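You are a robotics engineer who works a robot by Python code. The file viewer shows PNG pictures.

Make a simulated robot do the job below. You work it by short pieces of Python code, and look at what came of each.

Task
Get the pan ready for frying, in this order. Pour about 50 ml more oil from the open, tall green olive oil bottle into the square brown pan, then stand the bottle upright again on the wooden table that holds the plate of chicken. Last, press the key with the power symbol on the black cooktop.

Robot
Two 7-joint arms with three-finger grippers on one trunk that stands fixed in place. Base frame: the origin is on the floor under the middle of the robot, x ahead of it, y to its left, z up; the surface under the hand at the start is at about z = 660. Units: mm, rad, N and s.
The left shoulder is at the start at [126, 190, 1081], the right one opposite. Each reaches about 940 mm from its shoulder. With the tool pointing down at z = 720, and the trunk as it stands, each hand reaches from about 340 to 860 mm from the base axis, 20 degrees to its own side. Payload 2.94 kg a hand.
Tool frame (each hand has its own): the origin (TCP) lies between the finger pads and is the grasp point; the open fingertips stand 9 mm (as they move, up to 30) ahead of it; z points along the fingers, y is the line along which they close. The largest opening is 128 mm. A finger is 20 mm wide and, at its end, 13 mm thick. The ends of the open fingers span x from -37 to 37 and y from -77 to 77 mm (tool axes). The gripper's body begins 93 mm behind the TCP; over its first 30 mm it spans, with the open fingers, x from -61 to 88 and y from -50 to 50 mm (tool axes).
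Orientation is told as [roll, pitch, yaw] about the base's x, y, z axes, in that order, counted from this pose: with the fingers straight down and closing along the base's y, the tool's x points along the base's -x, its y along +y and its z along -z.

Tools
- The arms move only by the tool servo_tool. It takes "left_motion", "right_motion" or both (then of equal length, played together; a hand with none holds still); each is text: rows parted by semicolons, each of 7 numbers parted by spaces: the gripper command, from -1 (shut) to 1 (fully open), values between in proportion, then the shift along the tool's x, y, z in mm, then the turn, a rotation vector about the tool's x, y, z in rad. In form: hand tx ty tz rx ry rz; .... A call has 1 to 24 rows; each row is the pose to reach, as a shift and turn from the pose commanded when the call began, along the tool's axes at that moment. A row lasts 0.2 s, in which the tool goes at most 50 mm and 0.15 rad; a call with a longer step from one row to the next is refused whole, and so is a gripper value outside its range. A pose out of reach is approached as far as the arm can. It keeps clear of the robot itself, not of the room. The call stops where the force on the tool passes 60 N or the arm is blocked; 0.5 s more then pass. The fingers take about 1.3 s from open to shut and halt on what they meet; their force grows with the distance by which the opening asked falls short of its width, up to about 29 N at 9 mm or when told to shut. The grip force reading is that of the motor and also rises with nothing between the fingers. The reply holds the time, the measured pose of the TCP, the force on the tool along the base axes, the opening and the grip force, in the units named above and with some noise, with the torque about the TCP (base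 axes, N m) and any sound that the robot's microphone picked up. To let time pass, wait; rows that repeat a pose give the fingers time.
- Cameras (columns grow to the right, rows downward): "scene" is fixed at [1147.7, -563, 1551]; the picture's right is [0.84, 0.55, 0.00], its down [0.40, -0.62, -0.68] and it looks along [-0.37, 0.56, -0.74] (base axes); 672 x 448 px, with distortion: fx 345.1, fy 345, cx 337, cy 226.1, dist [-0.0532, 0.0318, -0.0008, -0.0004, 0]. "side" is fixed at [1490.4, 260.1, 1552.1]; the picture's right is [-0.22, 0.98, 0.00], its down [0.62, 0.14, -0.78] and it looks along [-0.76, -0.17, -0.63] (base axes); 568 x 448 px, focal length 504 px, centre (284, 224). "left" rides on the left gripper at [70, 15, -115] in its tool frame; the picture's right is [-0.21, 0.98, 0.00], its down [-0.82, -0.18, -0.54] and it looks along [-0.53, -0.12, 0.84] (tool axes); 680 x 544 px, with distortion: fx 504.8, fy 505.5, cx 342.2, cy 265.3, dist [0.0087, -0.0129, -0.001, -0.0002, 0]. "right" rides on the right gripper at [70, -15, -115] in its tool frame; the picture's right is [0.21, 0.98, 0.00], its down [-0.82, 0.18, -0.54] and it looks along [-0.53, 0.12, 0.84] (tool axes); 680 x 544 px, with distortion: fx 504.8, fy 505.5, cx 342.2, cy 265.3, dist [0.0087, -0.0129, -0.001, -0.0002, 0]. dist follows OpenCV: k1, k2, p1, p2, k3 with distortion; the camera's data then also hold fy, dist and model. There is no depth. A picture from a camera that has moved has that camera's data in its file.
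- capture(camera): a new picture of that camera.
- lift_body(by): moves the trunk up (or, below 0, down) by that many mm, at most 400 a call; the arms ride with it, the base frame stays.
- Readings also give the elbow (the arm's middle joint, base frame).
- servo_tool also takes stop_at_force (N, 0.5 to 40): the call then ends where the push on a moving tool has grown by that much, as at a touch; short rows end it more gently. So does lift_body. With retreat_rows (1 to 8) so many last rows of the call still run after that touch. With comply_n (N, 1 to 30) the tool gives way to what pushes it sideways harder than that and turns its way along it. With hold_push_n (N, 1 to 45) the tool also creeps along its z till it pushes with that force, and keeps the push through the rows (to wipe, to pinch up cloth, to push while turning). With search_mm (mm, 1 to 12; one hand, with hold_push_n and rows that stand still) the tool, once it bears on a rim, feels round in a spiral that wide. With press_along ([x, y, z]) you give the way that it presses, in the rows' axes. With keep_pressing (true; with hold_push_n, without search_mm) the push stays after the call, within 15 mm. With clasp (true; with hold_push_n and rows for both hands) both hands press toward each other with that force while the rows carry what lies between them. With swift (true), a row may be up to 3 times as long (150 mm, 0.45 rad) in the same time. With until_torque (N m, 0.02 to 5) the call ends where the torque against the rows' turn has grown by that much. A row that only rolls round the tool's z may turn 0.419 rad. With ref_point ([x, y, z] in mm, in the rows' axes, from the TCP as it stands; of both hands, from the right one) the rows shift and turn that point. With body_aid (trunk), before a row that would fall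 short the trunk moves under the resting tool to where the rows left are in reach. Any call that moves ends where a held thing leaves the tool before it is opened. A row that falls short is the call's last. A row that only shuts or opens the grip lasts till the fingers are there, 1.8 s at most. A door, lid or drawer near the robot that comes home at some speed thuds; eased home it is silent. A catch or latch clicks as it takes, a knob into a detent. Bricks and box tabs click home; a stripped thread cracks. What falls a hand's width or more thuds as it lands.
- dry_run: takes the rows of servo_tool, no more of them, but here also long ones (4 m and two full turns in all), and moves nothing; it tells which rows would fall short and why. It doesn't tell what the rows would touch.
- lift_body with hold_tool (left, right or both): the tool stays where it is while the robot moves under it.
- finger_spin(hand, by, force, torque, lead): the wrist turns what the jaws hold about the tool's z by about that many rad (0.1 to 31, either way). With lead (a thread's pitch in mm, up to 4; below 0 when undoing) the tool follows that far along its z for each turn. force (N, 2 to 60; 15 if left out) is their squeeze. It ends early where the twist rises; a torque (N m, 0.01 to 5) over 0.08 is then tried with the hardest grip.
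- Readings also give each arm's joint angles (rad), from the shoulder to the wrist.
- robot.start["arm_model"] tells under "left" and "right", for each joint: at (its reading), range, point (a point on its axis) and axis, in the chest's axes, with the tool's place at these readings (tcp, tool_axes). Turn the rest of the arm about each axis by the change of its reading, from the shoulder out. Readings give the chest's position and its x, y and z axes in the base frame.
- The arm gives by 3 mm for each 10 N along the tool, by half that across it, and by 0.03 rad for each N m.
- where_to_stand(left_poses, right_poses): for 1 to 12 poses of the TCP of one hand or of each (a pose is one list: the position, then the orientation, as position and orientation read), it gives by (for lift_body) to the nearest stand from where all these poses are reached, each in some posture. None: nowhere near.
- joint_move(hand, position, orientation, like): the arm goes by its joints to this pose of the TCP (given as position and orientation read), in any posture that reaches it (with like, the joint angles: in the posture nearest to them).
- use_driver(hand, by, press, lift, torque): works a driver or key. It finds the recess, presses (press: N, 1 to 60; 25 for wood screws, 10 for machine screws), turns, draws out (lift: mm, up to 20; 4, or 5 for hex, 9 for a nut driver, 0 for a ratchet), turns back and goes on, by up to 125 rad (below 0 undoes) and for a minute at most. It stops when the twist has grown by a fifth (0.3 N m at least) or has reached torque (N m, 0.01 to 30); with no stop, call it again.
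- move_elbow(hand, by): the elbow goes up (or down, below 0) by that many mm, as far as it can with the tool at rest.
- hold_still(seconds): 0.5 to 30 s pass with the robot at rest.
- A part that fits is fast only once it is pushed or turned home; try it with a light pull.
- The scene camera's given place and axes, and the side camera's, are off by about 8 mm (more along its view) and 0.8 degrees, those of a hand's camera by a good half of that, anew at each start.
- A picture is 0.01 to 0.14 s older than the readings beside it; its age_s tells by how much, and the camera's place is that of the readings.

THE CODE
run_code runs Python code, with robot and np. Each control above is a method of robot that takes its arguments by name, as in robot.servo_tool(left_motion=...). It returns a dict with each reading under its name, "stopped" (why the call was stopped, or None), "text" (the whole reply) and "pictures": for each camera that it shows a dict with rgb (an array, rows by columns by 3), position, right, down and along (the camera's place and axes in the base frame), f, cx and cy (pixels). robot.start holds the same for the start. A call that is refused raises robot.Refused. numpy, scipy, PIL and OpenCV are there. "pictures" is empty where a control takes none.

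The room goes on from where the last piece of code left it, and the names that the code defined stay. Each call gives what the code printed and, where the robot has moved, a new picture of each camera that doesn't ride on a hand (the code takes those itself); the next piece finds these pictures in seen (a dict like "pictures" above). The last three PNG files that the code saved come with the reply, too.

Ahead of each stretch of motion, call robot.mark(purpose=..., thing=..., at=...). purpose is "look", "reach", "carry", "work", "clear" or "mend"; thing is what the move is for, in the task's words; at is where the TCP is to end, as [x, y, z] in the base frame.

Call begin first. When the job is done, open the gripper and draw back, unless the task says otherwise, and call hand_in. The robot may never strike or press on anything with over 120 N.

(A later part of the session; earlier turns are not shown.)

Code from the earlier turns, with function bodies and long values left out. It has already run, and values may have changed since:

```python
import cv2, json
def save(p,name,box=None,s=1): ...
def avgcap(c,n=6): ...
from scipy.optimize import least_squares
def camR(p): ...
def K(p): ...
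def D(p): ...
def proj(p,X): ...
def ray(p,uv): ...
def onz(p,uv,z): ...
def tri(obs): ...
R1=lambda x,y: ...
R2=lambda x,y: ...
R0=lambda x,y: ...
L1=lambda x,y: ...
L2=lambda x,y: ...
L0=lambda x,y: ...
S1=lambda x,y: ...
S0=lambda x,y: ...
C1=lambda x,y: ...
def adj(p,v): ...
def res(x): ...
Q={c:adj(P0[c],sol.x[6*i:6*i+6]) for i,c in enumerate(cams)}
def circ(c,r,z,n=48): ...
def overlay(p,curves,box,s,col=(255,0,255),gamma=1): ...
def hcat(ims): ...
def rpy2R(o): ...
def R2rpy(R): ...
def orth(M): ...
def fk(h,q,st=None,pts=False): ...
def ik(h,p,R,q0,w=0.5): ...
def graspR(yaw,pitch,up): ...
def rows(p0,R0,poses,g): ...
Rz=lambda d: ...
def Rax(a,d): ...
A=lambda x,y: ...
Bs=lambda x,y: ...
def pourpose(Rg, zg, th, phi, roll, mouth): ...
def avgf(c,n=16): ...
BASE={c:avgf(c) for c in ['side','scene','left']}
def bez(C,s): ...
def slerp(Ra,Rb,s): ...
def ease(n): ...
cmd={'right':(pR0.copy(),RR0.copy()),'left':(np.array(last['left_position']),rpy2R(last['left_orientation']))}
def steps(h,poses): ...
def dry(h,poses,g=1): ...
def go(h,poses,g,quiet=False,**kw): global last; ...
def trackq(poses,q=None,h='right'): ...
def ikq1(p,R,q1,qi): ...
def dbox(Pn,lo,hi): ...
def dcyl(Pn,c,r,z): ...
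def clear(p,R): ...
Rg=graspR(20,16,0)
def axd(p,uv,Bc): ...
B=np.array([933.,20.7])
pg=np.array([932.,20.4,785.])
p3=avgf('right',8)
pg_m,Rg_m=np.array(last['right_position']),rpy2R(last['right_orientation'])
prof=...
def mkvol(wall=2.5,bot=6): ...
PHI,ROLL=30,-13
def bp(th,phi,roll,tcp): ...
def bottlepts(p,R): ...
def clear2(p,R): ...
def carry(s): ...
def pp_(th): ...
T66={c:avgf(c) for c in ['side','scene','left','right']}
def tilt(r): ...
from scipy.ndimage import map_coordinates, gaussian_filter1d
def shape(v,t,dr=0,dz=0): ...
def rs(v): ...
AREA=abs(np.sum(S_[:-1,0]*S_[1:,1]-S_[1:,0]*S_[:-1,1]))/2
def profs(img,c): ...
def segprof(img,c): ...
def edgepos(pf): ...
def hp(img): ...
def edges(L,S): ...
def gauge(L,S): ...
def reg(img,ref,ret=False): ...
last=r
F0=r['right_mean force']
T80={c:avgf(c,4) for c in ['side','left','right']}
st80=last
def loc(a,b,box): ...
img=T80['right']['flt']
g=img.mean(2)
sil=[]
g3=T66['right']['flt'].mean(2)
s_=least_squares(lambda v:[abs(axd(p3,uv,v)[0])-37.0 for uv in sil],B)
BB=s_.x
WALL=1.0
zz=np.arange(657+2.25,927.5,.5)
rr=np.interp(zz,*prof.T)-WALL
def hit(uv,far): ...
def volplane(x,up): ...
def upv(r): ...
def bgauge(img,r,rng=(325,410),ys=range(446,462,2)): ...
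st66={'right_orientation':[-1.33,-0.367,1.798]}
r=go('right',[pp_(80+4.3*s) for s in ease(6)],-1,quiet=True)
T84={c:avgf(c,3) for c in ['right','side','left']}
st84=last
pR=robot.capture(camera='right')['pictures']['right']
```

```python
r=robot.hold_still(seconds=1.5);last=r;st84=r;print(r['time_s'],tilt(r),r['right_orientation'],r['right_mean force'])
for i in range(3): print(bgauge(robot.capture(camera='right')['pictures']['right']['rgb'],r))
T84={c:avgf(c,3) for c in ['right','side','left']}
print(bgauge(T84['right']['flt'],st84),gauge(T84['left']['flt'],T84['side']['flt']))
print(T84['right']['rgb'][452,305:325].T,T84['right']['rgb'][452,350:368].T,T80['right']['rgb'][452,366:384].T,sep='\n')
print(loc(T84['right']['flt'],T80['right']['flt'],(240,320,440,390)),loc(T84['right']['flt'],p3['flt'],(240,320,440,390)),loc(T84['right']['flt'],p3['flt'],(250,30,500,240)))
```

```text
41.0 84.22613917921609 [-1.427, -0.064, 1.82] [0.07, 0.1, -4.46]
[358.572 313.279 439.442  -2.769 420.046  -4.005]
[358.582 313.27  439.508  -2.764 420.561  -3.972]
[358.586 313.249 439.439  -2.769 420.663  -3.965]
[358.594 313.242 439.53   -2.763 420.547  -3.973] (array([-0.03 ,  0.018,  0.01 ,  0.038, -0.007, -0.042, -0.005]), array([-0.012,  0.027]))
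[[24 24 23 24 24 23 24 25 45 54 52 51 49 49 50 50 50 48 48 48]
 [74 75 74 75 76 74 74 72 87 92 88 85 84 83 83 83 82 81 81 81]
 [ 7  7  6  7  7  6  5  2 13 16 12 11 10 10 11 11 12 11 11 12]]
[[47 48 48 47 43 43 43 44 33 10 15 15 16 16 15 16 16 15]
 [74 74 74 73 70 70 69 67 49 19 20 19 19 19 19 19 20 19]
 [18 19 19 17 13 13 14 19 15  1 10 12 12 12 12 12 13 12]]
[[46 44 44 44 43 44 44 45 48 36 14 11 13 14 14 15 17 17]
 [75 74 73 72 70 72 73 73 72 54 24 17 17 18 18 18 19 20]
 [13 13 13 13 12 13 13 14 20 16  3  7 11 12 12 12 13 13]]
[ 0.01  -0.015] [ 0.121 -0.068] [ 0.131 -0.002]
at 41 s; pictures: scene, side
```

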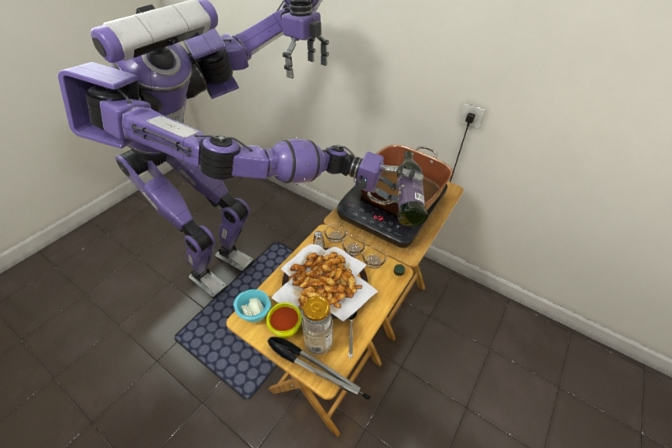

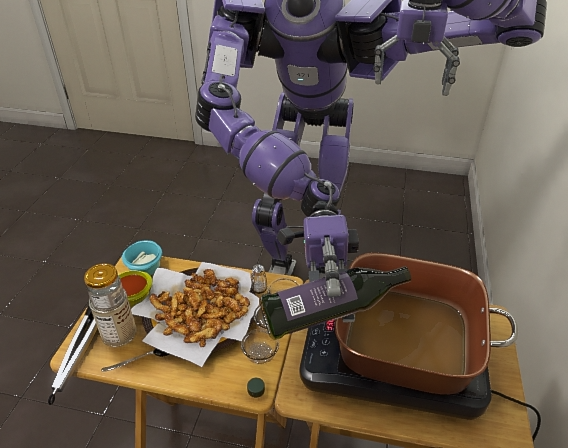

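```python
E0=edges(T84['left']['flt'],T84['side']['flt']);V0=430.05;TH=84.3;LOG=[]
def sample(r,pan=True):
    pr=robot.capture(camera='right')['pictures']['right'];b=bgauge(pr['rgb'],r);v=V0-(b[2]+b[4])/2
    rec=dict(t=r['time_s'],th=tilt(r),b=b,v=v,right=pr,r=r);vp=0
    if pan:
        rec['left']=robot.capture(camera='left')['pictures']['left'];rec['side']=robot.capture(camera='side')['pictures']['side']
        try: d,x=gauge(rec['left']['rgb'],rec['side']['rgb']);vp=x[1]*AREA/1000
        except Exception as e: d=x=None
        print('%.1f th %.2f bottle %.1f head %.2f pan %.1f'%(rec['t'],rec['th'],v,(b[3]+b[5])/2,vp),b[[0,1,2,4]].round(1),d,x,r.get('right_mean force'))
    LOG.append(rec);return v,vp
def tipback(to=80):
    global TH
    r=go('right',[pp_(TH+(to-TH)*s) for s in (.3,.65,.9,1)],-1,quiet=True);TH=to;return r
try:
    r=go('right',[pp_(84.3+2.3*s) for s in ease(8)],-1,quiet=True);TH=86.6
    for i in range(3):
        v,vp=sample(r)
        if v>40: r=tipback();print('back');break
        r=robot.hold_still(seconds=1);last=r
except Exception as e:
    tipback();raise
hcat([overlay(LOG[-1]['side'],[],(320,230,480,390),5.4,gamma=.7),overlay(LOG[-1]['right'],[],(290,400,460,544),6,gamma=.7)]).save('g86.png')
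overlay(LOG[-1]['left'],[],(300,230,640,500),3).save('l86.png')
```

```text
42.9 th 86.65 bottle 4.9 head 2.94 pan -0.2 [351.3 302.7 438.4 411.9] [ 0.003  0.004  0.004  0.011  0.002 -0.003  0.012] [ 0.011 -0.005] None
44.2 th 86.56 bottle 3.2 head 2.79 pan -0.5 [351.4 302.8 438.3 415.3] [-0.001 -0.005 -0.001  0.012 -0.003 -0.004  0.004] [ 0.006 -0.01 ] [-0.09, -0.09, -3.97]
45.2 th 86.56 bottle 3.5 head 2.77 pan -1.5 [351.4 302.8 438.2 414.9] [ 0.007 -0.011 -0.01  -0.002  0.002 -0.009  0.005] [ 0.011 -0.031] [0.19, -0.12, -4.03]
at 46 s; pictures: scene, side, g86.png, l86.png
```

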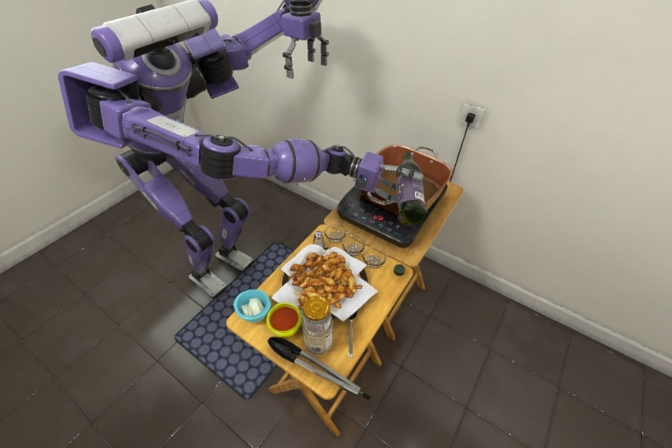

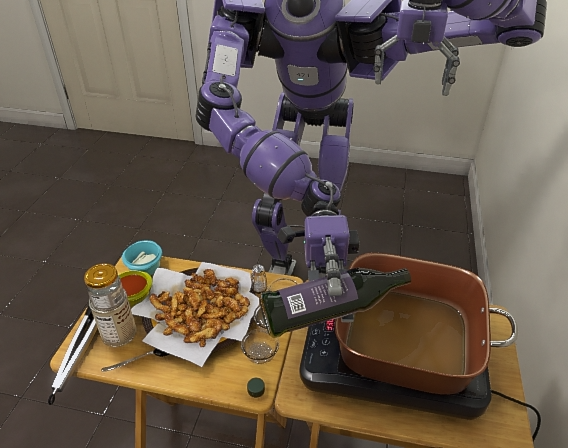

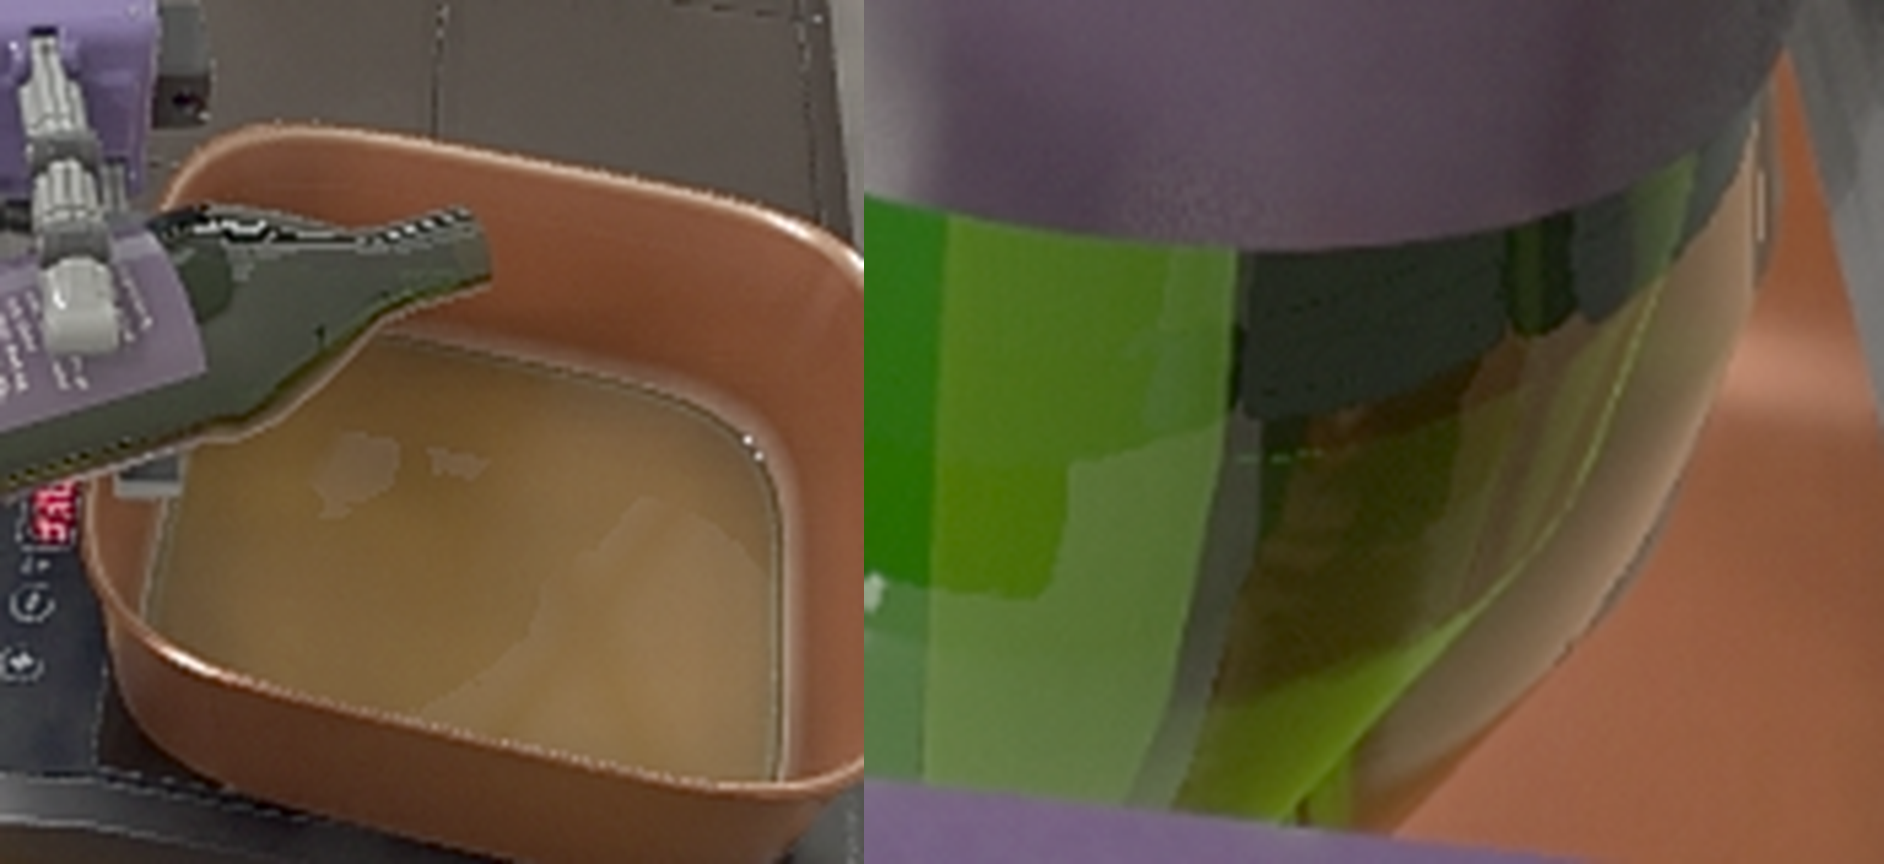

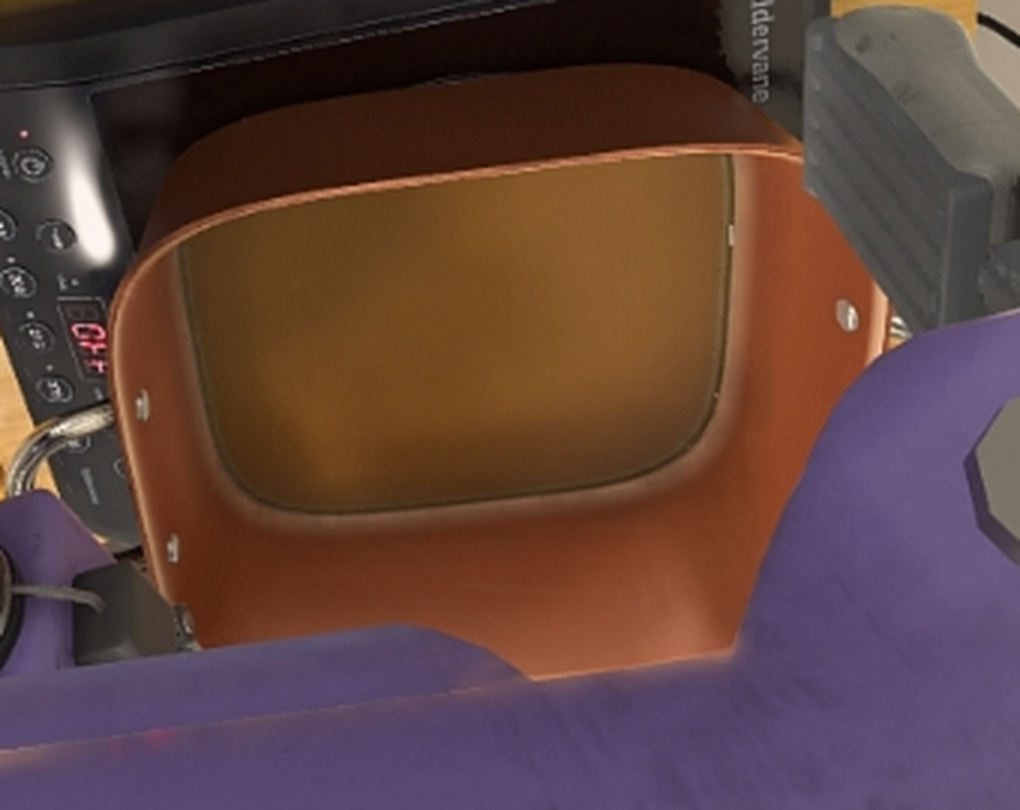

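```python
V0=426.7;E0=np.mean([edges(x['left']['rgb'],x['side']['rgb']) for x in LOG],0);PRE=LOG[-1]
def step(d,n=4):
    global TH
    r=go('right',[pp_(TH+d*(k+1)/n) for k in range(n)],-1,quiet=True);TH+=d
    if r['stopped']: print(r['stopped'])
    return r
try:
    for i in range(4):
        r=step(0.5);v,vp=sample(r)
        if v>35: r=tipback();print('back');break
        if v>4 or vp>4: break
except Exception as e:
    tipback();raise
hcat([overlay(LOG[-1]['side'],[],(320,230,480,390),5.4,gamma=.7),overlay(LOG[-1]['right'],[],(290,400,460,544),6,gamma=.7)]).save('g87.png')
overlay(LOG[-1]['left'],[],(300,230,640,500),3).save('l87.png')
```

```text
47.2 th 87.01 bottle -2.2 head 4.13 pan -0.9 [348.6 300.9 444.6 413.3] [-0.016 -0.028 -0.007  0.009  0.002 -0.002 -0.01 ] [-0.003 -0.018] None
48.6 th 87.72 bottle 12.1 head 5.16 pan -129.8 [350.9 299.4 425.6 403.6] [-0.337  0.376  0.313 -0.8   -0.727 -1.508  6.185] [ 1.868 -2.636] None
at 49 s; pictures: scene, side, g87.png, l87.png
```

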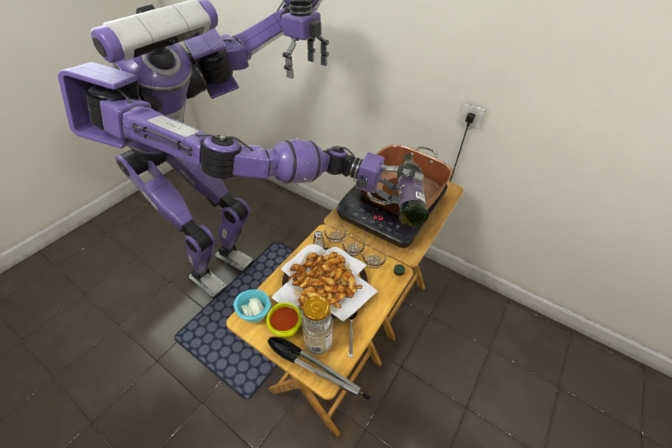

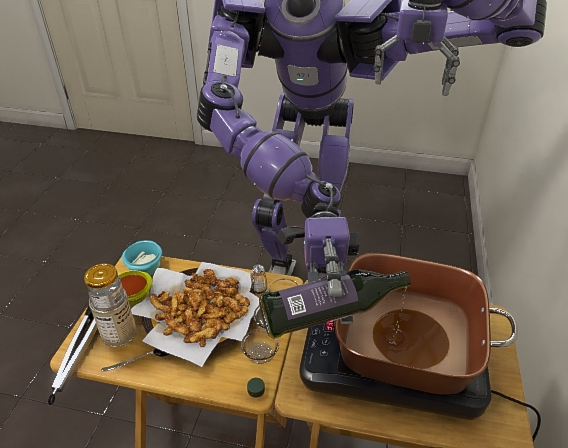

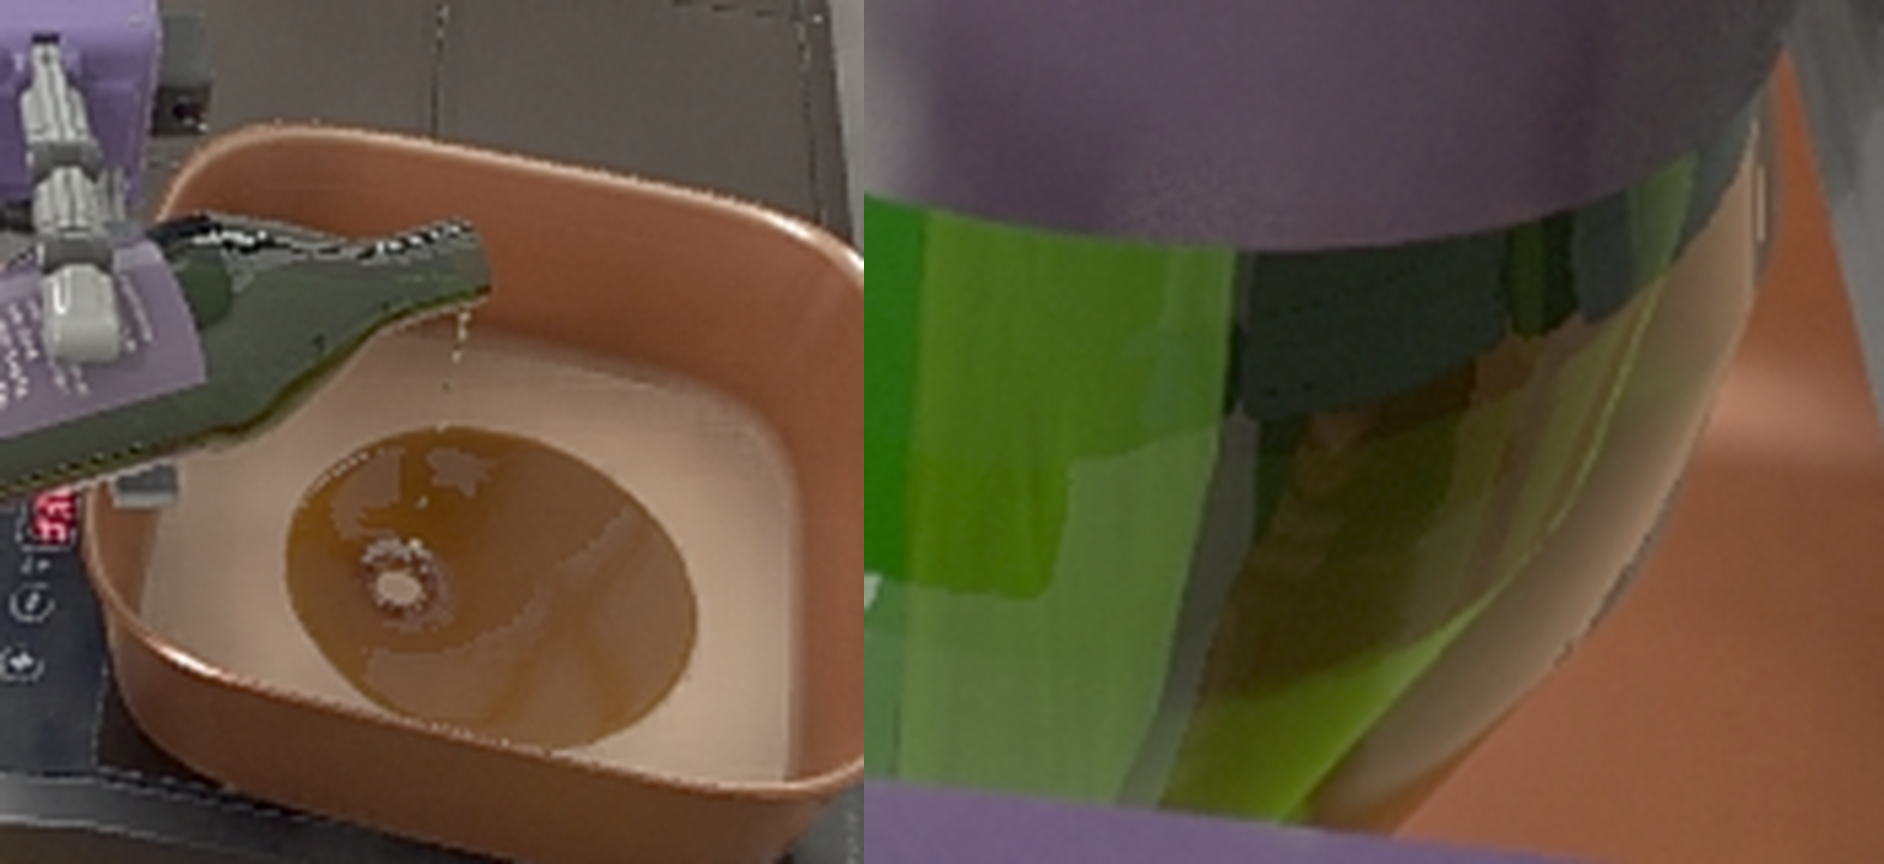

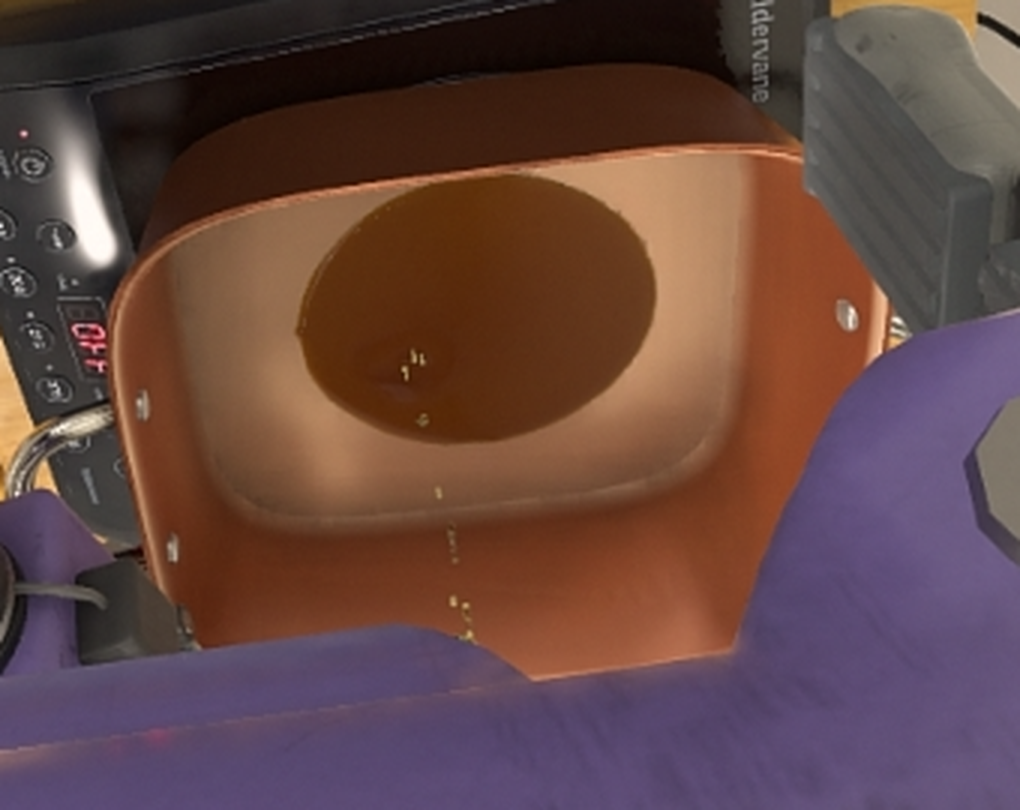

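```python
def puddle(img,c='left'):
    t=np.radians(np.arange(-130,131,4.));rad=np.arange(55,112,.25);c0=np.array([803,358.])
    Xs=np.stack([c0[0]+np.outer(np.cos(t),rad),c0[1]+np.outer(np.sin(t),rad),np.full((len(t),len(rad)),721.)],-1)
    uv=proj(Q[c],Xs.reshape(-1,3))-.5;b=map_coordinates(img[...,2].astype(np.float32),[uv[:,1],uv[:,0]],order=1).reshape(len(t),-1)
    i=np.argmax(gaussian_filter1d(b,3,axis=1,order=1),1);pts=Xs[np.arange(len(t)),i,:2]
    return least_squares(lambda v:np.linalg.norm(pts-v[:2],axis=1)-v[2],[*c0,78],loss='soft_l1').x
def sample(r,pan=True):
    pr=robot.capture(camera='right')['pictures']['right'];b=bgauge(pr['rgb'],r);v=V0-(b[2]+b[4])/2
    rec=dict(t=r['time_s'],th=tilt(r),b=b,v=v,right=pr,r=r);x=None
    if pan:
        rec['left']=robot.capture(camera='left')['pictures']['left']
        try: x=puddle(rec['left']['rgb']).round(2)
        except Exception as e: pass
    print('%.1f th %.2f bottle %.1f head %.2f'%(rec['t'],rec['th'],v,(b[3]+b[5])/2),b[[0,1,2,4]].round(1),x,r.get('right_mean force'))
    LOG.append(rec);return v
try:
    for i in range(4):
        r=robot.hold_still(seconds=.5);last=r;v=sample(r)
        if v>45: r=tipback();print('back');break
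except Exception as e:
    tipback();raise
hcat([overlay(LOG[-1]['left'],[],(300,230,640,500),3),overlay(LOG[-1]['right'],[],(290,400,460,544),5.6,gamma=.7)]).save('g88.png')
print(puddle(LOG[4]['left']['rgb']))
```

```text
52.4 th 87.72 bottle 14.9 head 4.99 [351.  300.1 425.1 398.4] [810.17 361.63  84.43] [-0.03, 0.08, -3.98]
53.1 th 87.72 bottle 18.0 head 4.80 [351.7 300.7 422.1 395.3] [810.27 360.93  85.85] [0.2, -0.17, -3.67]
53.7 th 87.72 bottle 21.7 head 4.58 [352.8 301.3 418.5 391.6] [810.32 360.5   87.  ] [0.01, 0.32, -3.89]
54.4 th 87.72 bottle 23.1 head 4.50 [353.2 301.5 416.4 390.8] [810.48 359.96  88.18] [-0.16, -0.26, -3.82]
[810.11  366.901  75.78 ]
at 55 s; pictures: scene, side, g88.png
```

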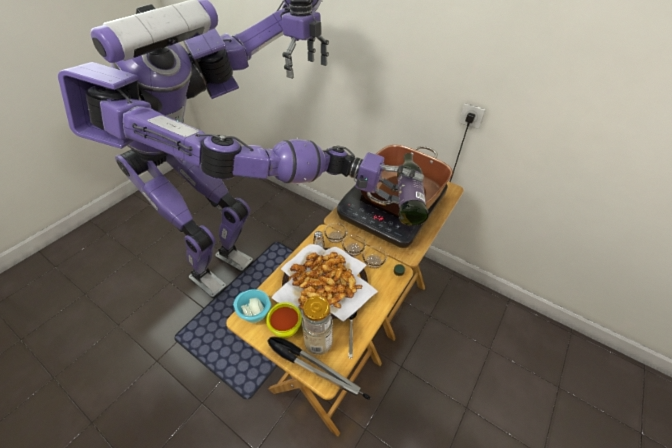

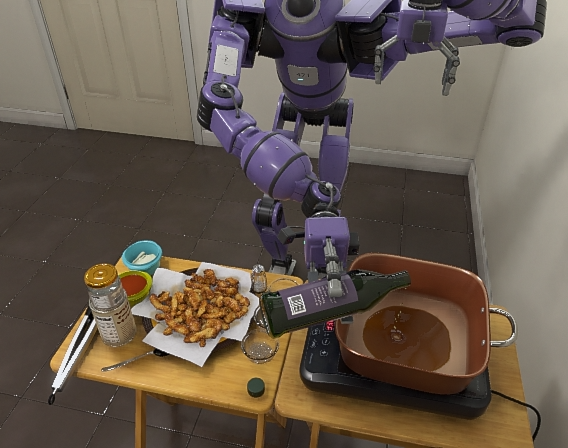

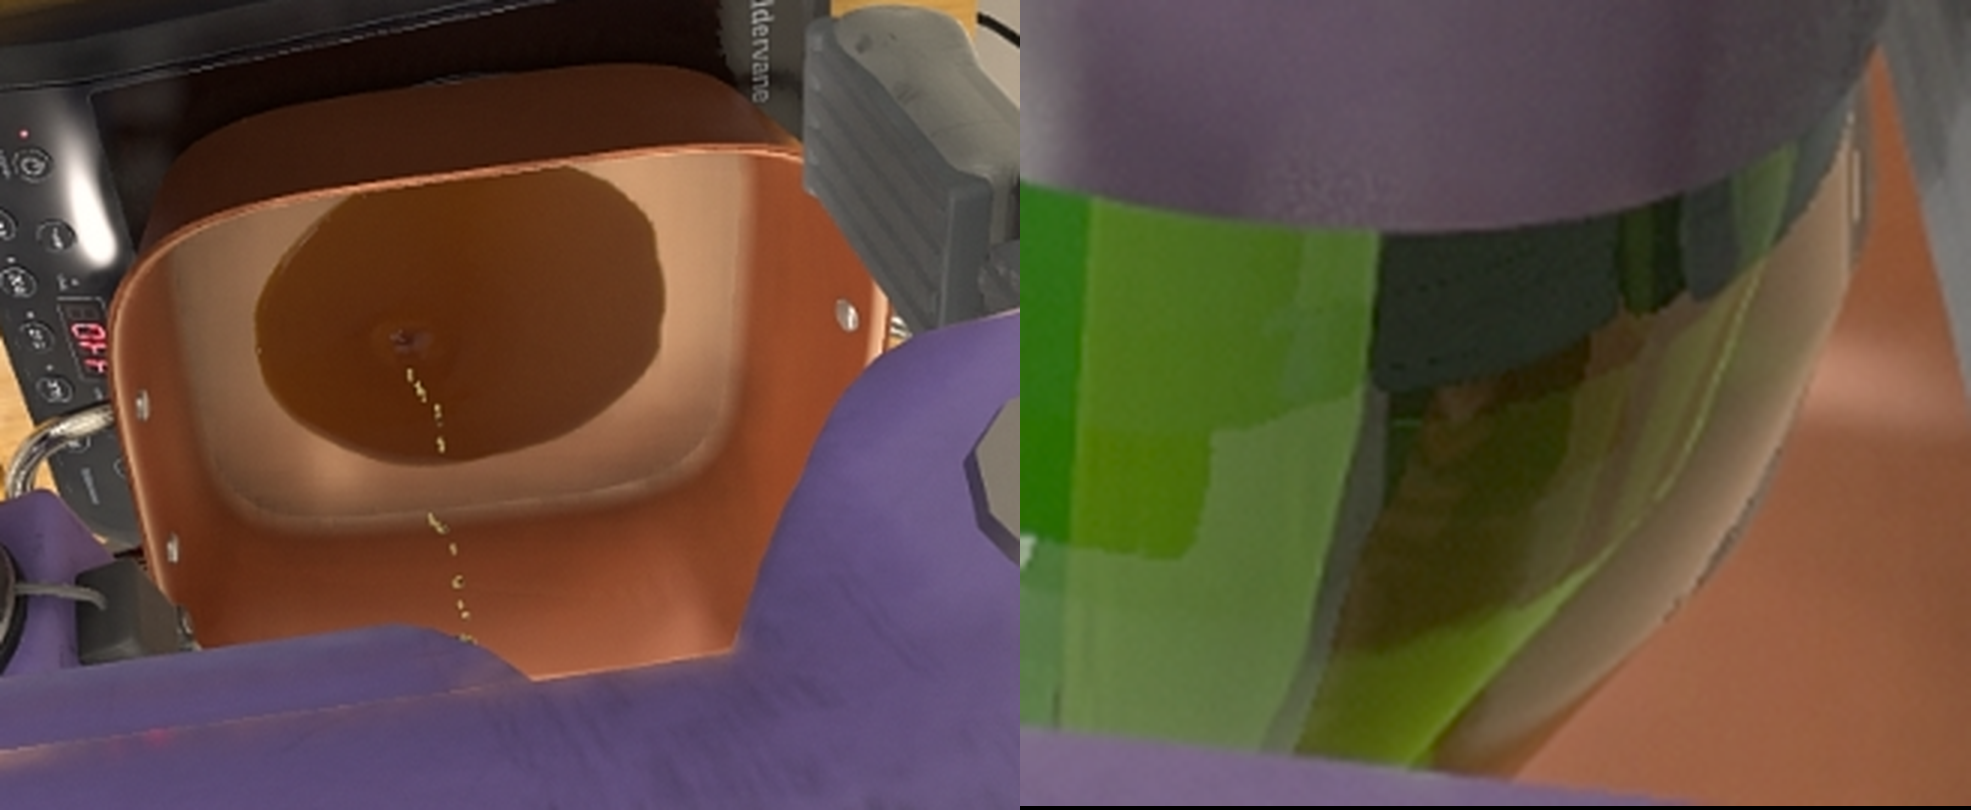

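```python
try:
    hist=[]
    for i in range(30):
        if len(hist)>=4 and (hist[-1][1]-hist[-4][1])/(hist[-1][0]-hist[-4][0])<0.9 and hist[-1][1]<46:
            step(0.3,3);hist=[];print('more tilt')
        r=robot.hold_still(seconds=.5);last=r;v=sample(r);hist.append((r['time_s'],v))
        if v>48.3: break
finally:
    r=tipback(80)
print(r['time_s'],r['stopped'],tilt(r))
r=robot.hold_still(seconds=12);last=r;print(r['right_mean force'],F0,tilt(r))
A80={c:avgf(c,3) for c in ['right','side','left']}
print(bgauge(A80['right']['flt'],r),bgauge(T80['right']['flt'],st80),puddle(A80['left']['flt']))
hcat([overlay(A80['left'],[],(300,230,640,500),3),overlay(A80['right'],[],(290,400,460,544),5.6,gamma=.7)]).save('g89.png')
```

```text
58.1 th 87.72 bottle 26.2 head 4.31 [353.8 302.1 413.9 387.1] [810.67 358.55  93.53] [-0.18, 0.06, -3.78]
58.9 th 87.72 bottle 26.8 head 4.28 [353.9 302.3 413.6 386.3] [811.03 358.38  94.36] [0.28, -0.02, -3.96]
59.5 th 87.72 bottle 27.6 head 4.23 [354.1 302.4 412.8 385.4] [810.07 358.43  95.06] [-0.29, 0.24, -4.32]
60.2 th 87.72 bottle 28.0 head 4.20 [354.2 302.5 412.3 385.1] [810.78 357.96  95.91] [0.32, 0.03, -3.57]
more tilt
61.8 th 88.08 bottle 28.8 head 5.12 [353.2 301.1 412.2 383.6] [810.74 357.6   97.28] [0.15, -0.08, -4.05]
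62.5 th 88.08 bottle 29.6 head 5.07 [352.8 301.6 413.6 380.7] [810.91 357.3   97.74] [-0.01, -0.23, -3.83]
63.1 th 88.08 bottle 37.8 head 4.58 [354.7 302.8 405.  372.9] [811.27 357.2   98.4 ] [-0.06, 0.05, -3.65]
63.8 th 88.08 bottle 34.2 head 4.79 [354.3 302.1 407.7 377.3] [810.49 357.21  99.04] [0.16, 0.38, -3.69]
64.5 th 88.08 bottle 34.6 head 4.77 [354.4 302.1 407.  377.3] [810.73 356.87  99.85] [0.25, -0.1, -3.98]
65.2 th 88.08 bottle 35.1 head 4.74 [354.5 302.2 406.2 377. ] [811.22 356.46 100.55] [0.14, -0.33, -3.75]
more tilt
66.9 th 88.41 bottle 39.0 head 5.36 [353.8 301.7 404.3 371.2] [810.6  355.75 102.02] [0.64, 0.51, -3.93]
67.6 th 88.41 bottle 39.7 head 5.31 [354.3 301.6 401.8 372.1] [809.01 355.75 102.44] [-0.22, 0.11, -3.45]
68.3 th 88.41 bottle 40.6 head 5.26 [354.8 301.6 399.5 372.7] [809.13 355.13 103.2 ] [0.25, -0.02, -3.75]
69.0 th 88.41 bottle 44.0 head 5.06 [355.4 302.2 397.2 368.3] [808.35 354.5  104.11] [0.14, -0.02, -4.0]
69.6 th 88.41 bottle 45.1 head 4.99 [355.6 302.4 396.1 367.1] [808.   354.24 104.79] [-0.16, -0.44, -3.83]
70.3 th 88.41 bottle 46.7 head 4.90 [356.  302.6 394.3 365.8] [807.78 354.62 105.05] [-0.46, -0.27, -3.82]
71.0 th 88.41 bottle 47.8 head 4.83 [356.4 302.8 393.1 364.7] [807.17 353.88 105.  ] [0.09, -0.1, -3.51]
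71.7 th 88.41 bottle 49.0 head 4.76 [356.7 302.9 391.6 363.8] [804.92 353.67 105.02] [0.32, -0.08, -3.83]
73.1 None 80.22187409301824
[-0.01, 0.02, -3.73] [-0.1, 0.0, -4.13] 80.22187409301824
[361.232 332.402 483.05  -11.114 427.909 -14.828] [375.611 332.028 431.891 -14.529 428.432 -14.762] [802.673 353.32  105.384]
at 85 s; pictures: scene, side, g89.png
```

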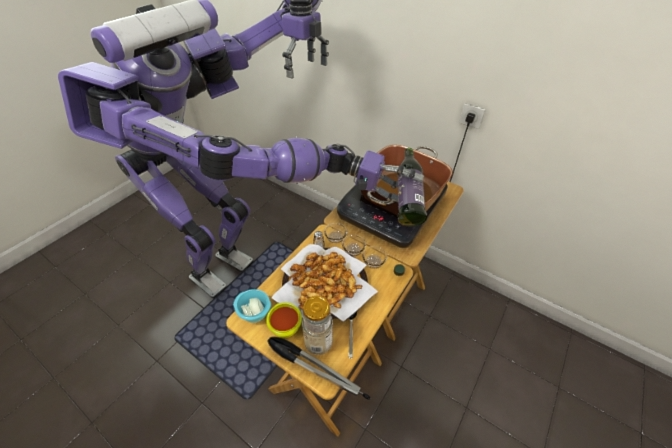

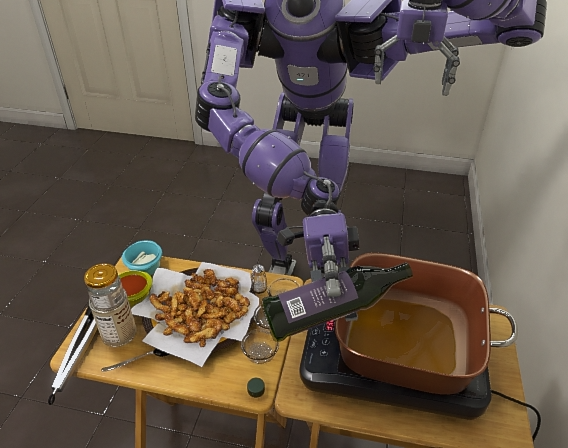

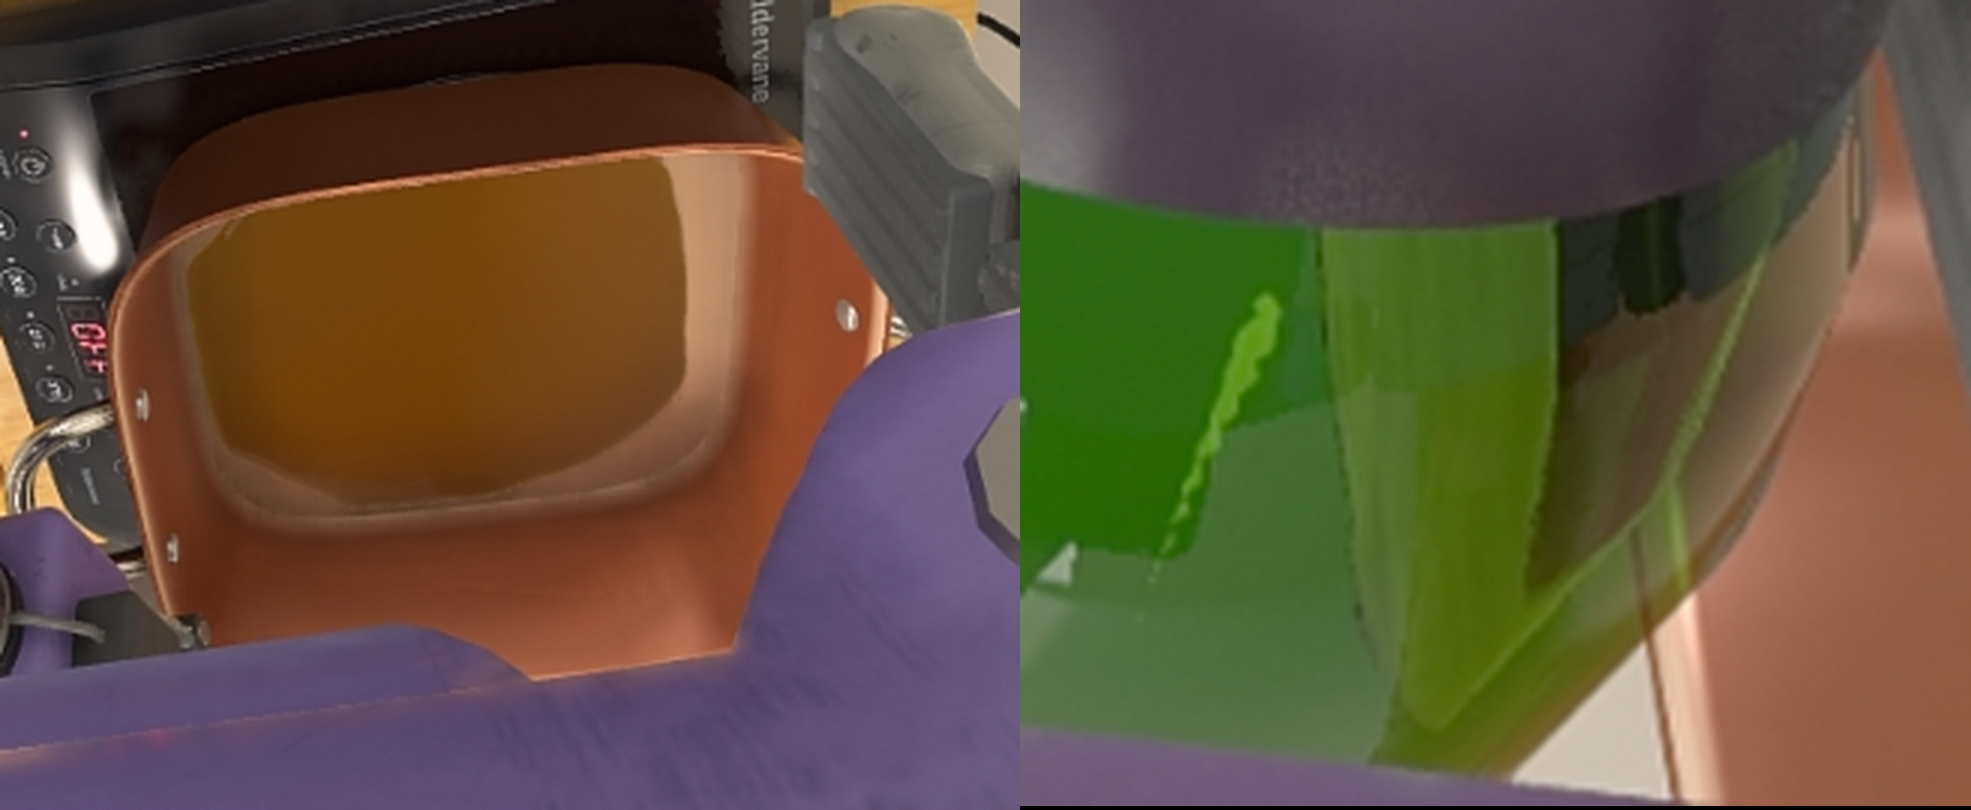

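```python
def bg2(img,r,n0,f0,ys=range(443,451,1)):
    up=upv(r);o=[]
    for y in ys:
        gq=gaussian_filter1d(img[y,:,1].astype(float),1.,order=1);i=n0-4+np.argmin(gq[n0-4:n0+5]);un=i+.5+.5*(gq[i-1]-gq[i+1])/(gq[i-1]-2*gq[i]+gq[i+1])
        gq=gaussian_filter1d(img[y,:,0].astype(float),1.,order=1);j=f0-3+np.argmax(gq[f0-3:f0+4]);uf=j+.5+.5*(gq[j-1]-gq[j+1])/(gq[j-1]-2*gq[j]+gq[j+1])
        o.append([un,uf,volplane(hit((un,y+.5),0),up)[0],volplane(hit((uf,y+.5),1),up)[0]])
    return np.median(o,0)
a_,b_=bg2(T80['right']['flt'],st80,375,335),bg2(A80['right']['flt'],last,386,344);print(a_,b_,a_-b_)
p80=cmd['right'][0];pabove=pg+[0,0,8]
def back(s):
    s=1-s
    p=bez([pabove,pg+[0,0,115],pg+[-10,30,140],p80+[6,-35,35],p80],s);w=np.clip((s-.2)/.8,0,1)**1.4
    return bp(80*w,PHI*w,ROLL*w,p),80*w
t_=np.arange(1,25)/24;ss=0.8*ease(24)+0.2*t_
poses=[back(s)[0] for s in ss]
for s in ss[::2]:
    (p,R),th=back(s);print(p.round(),round(th),(p+R@Rg.T@[0,0,142]).round(),np.round(clear2(p,R)),bottlepts(p,R)[:,2].min().round())
print(steps('right',poses),dry('right',poses,-1))
```

```text
[375.755 335.474 431.547 408.723] [386.036 344.494 389.948 364.304] [-10.281  -9.02   41.599  44.419]
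[882. 209. 896.] 78 [814. 330. 925.] [24. 29.] 834.0
[884. 201. 902.] 72 [823. 321. 946.] [30. 33.] 828.0
[888. 185. 909.] 62 [838. 300. 975.] [40. 40.] 818.0
[894. 160. 915.] 51 [ 858.  264. 1005.] [55. 45.] 806.0
[901. 130. 917.] 38 [ 880.  215. 1028.] [73. 55.] 794.0
[910.  98. 914.] 26 [ 899.  159. 1041.] [93. 69.] 783.0
[918.  69. 904.] 15 [ 914.  105. 1041.] [110.  83.] 771.0
[924.  46. 888.] 6 [ 924.   61. 1029.] [121.  93.] 757.0
[929.  32. 866.] 1 [ 929.   33. 1008.] [128.  98.] 738.0
[931.  24. 841.] 0 [931.  24. 983.] [133. 102.] 713.0
[932.  21. 817.] 0 [932.  21. 959.] [133. 105.] 689.0
[932.  20. 798.] 0 [932.  20. 940.] [132. 106.] 670.0
(np.float64(16.78079355980249), 0.11336887457011884) every row is in reach
at 85 s; pictures: scene, side
```

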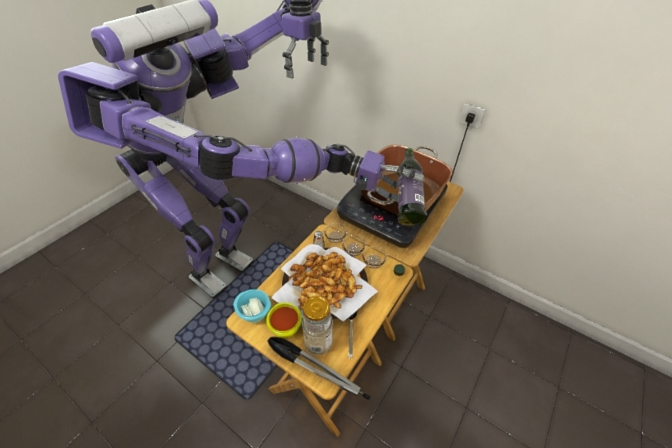

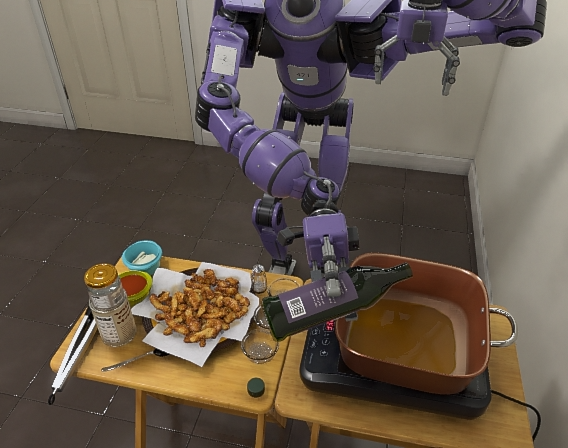

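```python
def trace(img,u0,ch,sg,y0,y1):
    o=[];u=u0
    for y in range(y0,y1):
        gq=sg*gaussian_filter1d(img[y,:,ch].astype(float),1.,order=1);n0=int(u);i=n0-2+np.argmax(gq[n0-2:n0+3]);u=i+.5+np.clip(.5*(gq[i-1]-gq[i+1])/(gq[i-1]-2*gq[i]+gq[i+1]),-.6,.6);o.append((u,y+.5))
    return np.array(o)
up=upv(last)
tn=[trace(T80['right']['flt'],375.5,1,-1,443,508),trace(A80['right']['flt'],386,1,-1,443,505)]
tf=[trace(T80['right']['flt'],335.5,0,1,443,525),trace(A80['right']['flt'],344.5,0,1,443,518)]
for T_,far in ((tn,0),(tf,1)):
    for k in range(0,len(T_[1]),6):
        xa,xb=hit(T_[0][k],far),hit(T_[1][k],far);a_,b_=volplane(xa,up),volplane(xb,up);print(far,T_[0][k],T_[1][k],xa[2].round(),np.round([a_[0],b_[0],a_[0]-b_[0],a_[1]-b_[1]],2))
r=robot.hold_still(seconds=20);last=r;print(r['right_mean force'],r['left_mean force'],r['right_wrist_torque'])
A80['side']=avgf('side',6);A80['left']=avgf('left',2)
d=np.clip(128+(A80['side']['flt']*T80['side']['flt'][:200].mean()/A80['side']['flt'][:200].mean()-T80['side']['flt'])*8,0,255).astype(np.uint8)
hcat([overlay(dict(A80['side'],rgb=d),[],(255,245,420,345),6),overlay(A80['left'],[],(300,230,640,500),2.3)]).save('d80.png')
```

```text
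0 [375.576 443.5  ] [385.897 443.5  ] 819.0 [433.5  391.8   41.7    2.82]
0 [375.786 449.5  ] [386.034 449.5  ] 820.0 [431.06 389.85  41.21   2.79]
0 [375.395 455.5  ] [386.012 455.5  ] 822.0 [432.4  389.75  42.65   2.89]
0 [375.307 461.5  ] [386.149 461.5  ] 823.0 [432.59 388.99  43.6    2.95]
0 [376.08 467.5 ] [385.997 467.5  ] 825.0 [429.39 389.26  40.14   2.72]
0 [375.994 473.5  ] [385.561 473.5  ] 826.0 [429.68 390.9   38.77   2.62]
0 [375.411 479.5  ] [384.761 479.5  ] 828.0 [431.06 392.29  38.77   2.62]
0 [374.561 485.5  ] [383.736 485.5  ] 829.0 [432.3  393.84  38.46   2.6 ]
0 [373.339 491.5  ] [382.37 491.5 ] 831.0 [435.08 397.03  38.05   2.57]
0 [372.262 497.5  ] [381.181 497.5  ] 833.0 [437.15 399.37  37.77   2.55]
0 [371.726 503.5  ] [380.288 503.5  ] 835.0 [437.11 400.47  36.64   2.47]
1 [335.338 443.5  ] [344.207 443.5  ] 862.0 [408.39 364.44  43.95   3.  ]
1 [335.615 449.5  ] [344.735 449.5  ] 864.0 [408.92 364.05  44.88   3.06]
1 [337.532 455.5  ] [344.708 455.5  ] 865.0 [401.31 366.6   34.71   2.37]
1 [337.666 461.5  ] [345.292 461.5  ] 867.0 [402.83 366.13  36.7    2.51]
1 [336.963 467.5  ] [345.559 467.5  ] 869.0 [408.37 367.49  40.89   2.79]
1 [337.558 473.5  ] [346.704 473.5  ] 870.0 [407.74 364.87  42.87   2.93]
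1 [337.788 479.5  ] [347.813 479.5  ] 872.0 [408.97 362.65  46.33   3.16]
1 [338.57 485.5 ] [348.647 485.5  ] 873.0 [407.68 361.91  45.77   3.13]
1 [339.495 491.5  ] [349.483 491.5  ] 874.0 [405.93 361.59  44.34   3.03]
1 [340.46 497.5 ] [349.163 497.5  ] 875.0 [404.4  366.24  38.16   2.61]
1 [341.347 503.5  ] [350.114 503.5  ] 876.0 [403.79 365.94  37.85   2.59]
1 [341.878 509.5  ] [351.614 509.5  ] 877.0 [405.18 364.02  41.16   2.81]
1 [342.775 515.5  ] [353.78 515.5 ] 878.0 [405.23 360.17  45.05   3.08]
[0.07, -0.04, -3.77] [0.02, 0.04, 0.05] [0.11, 0.1, 0.02]
at 105 s; pictures: scene, side, d80.png
```

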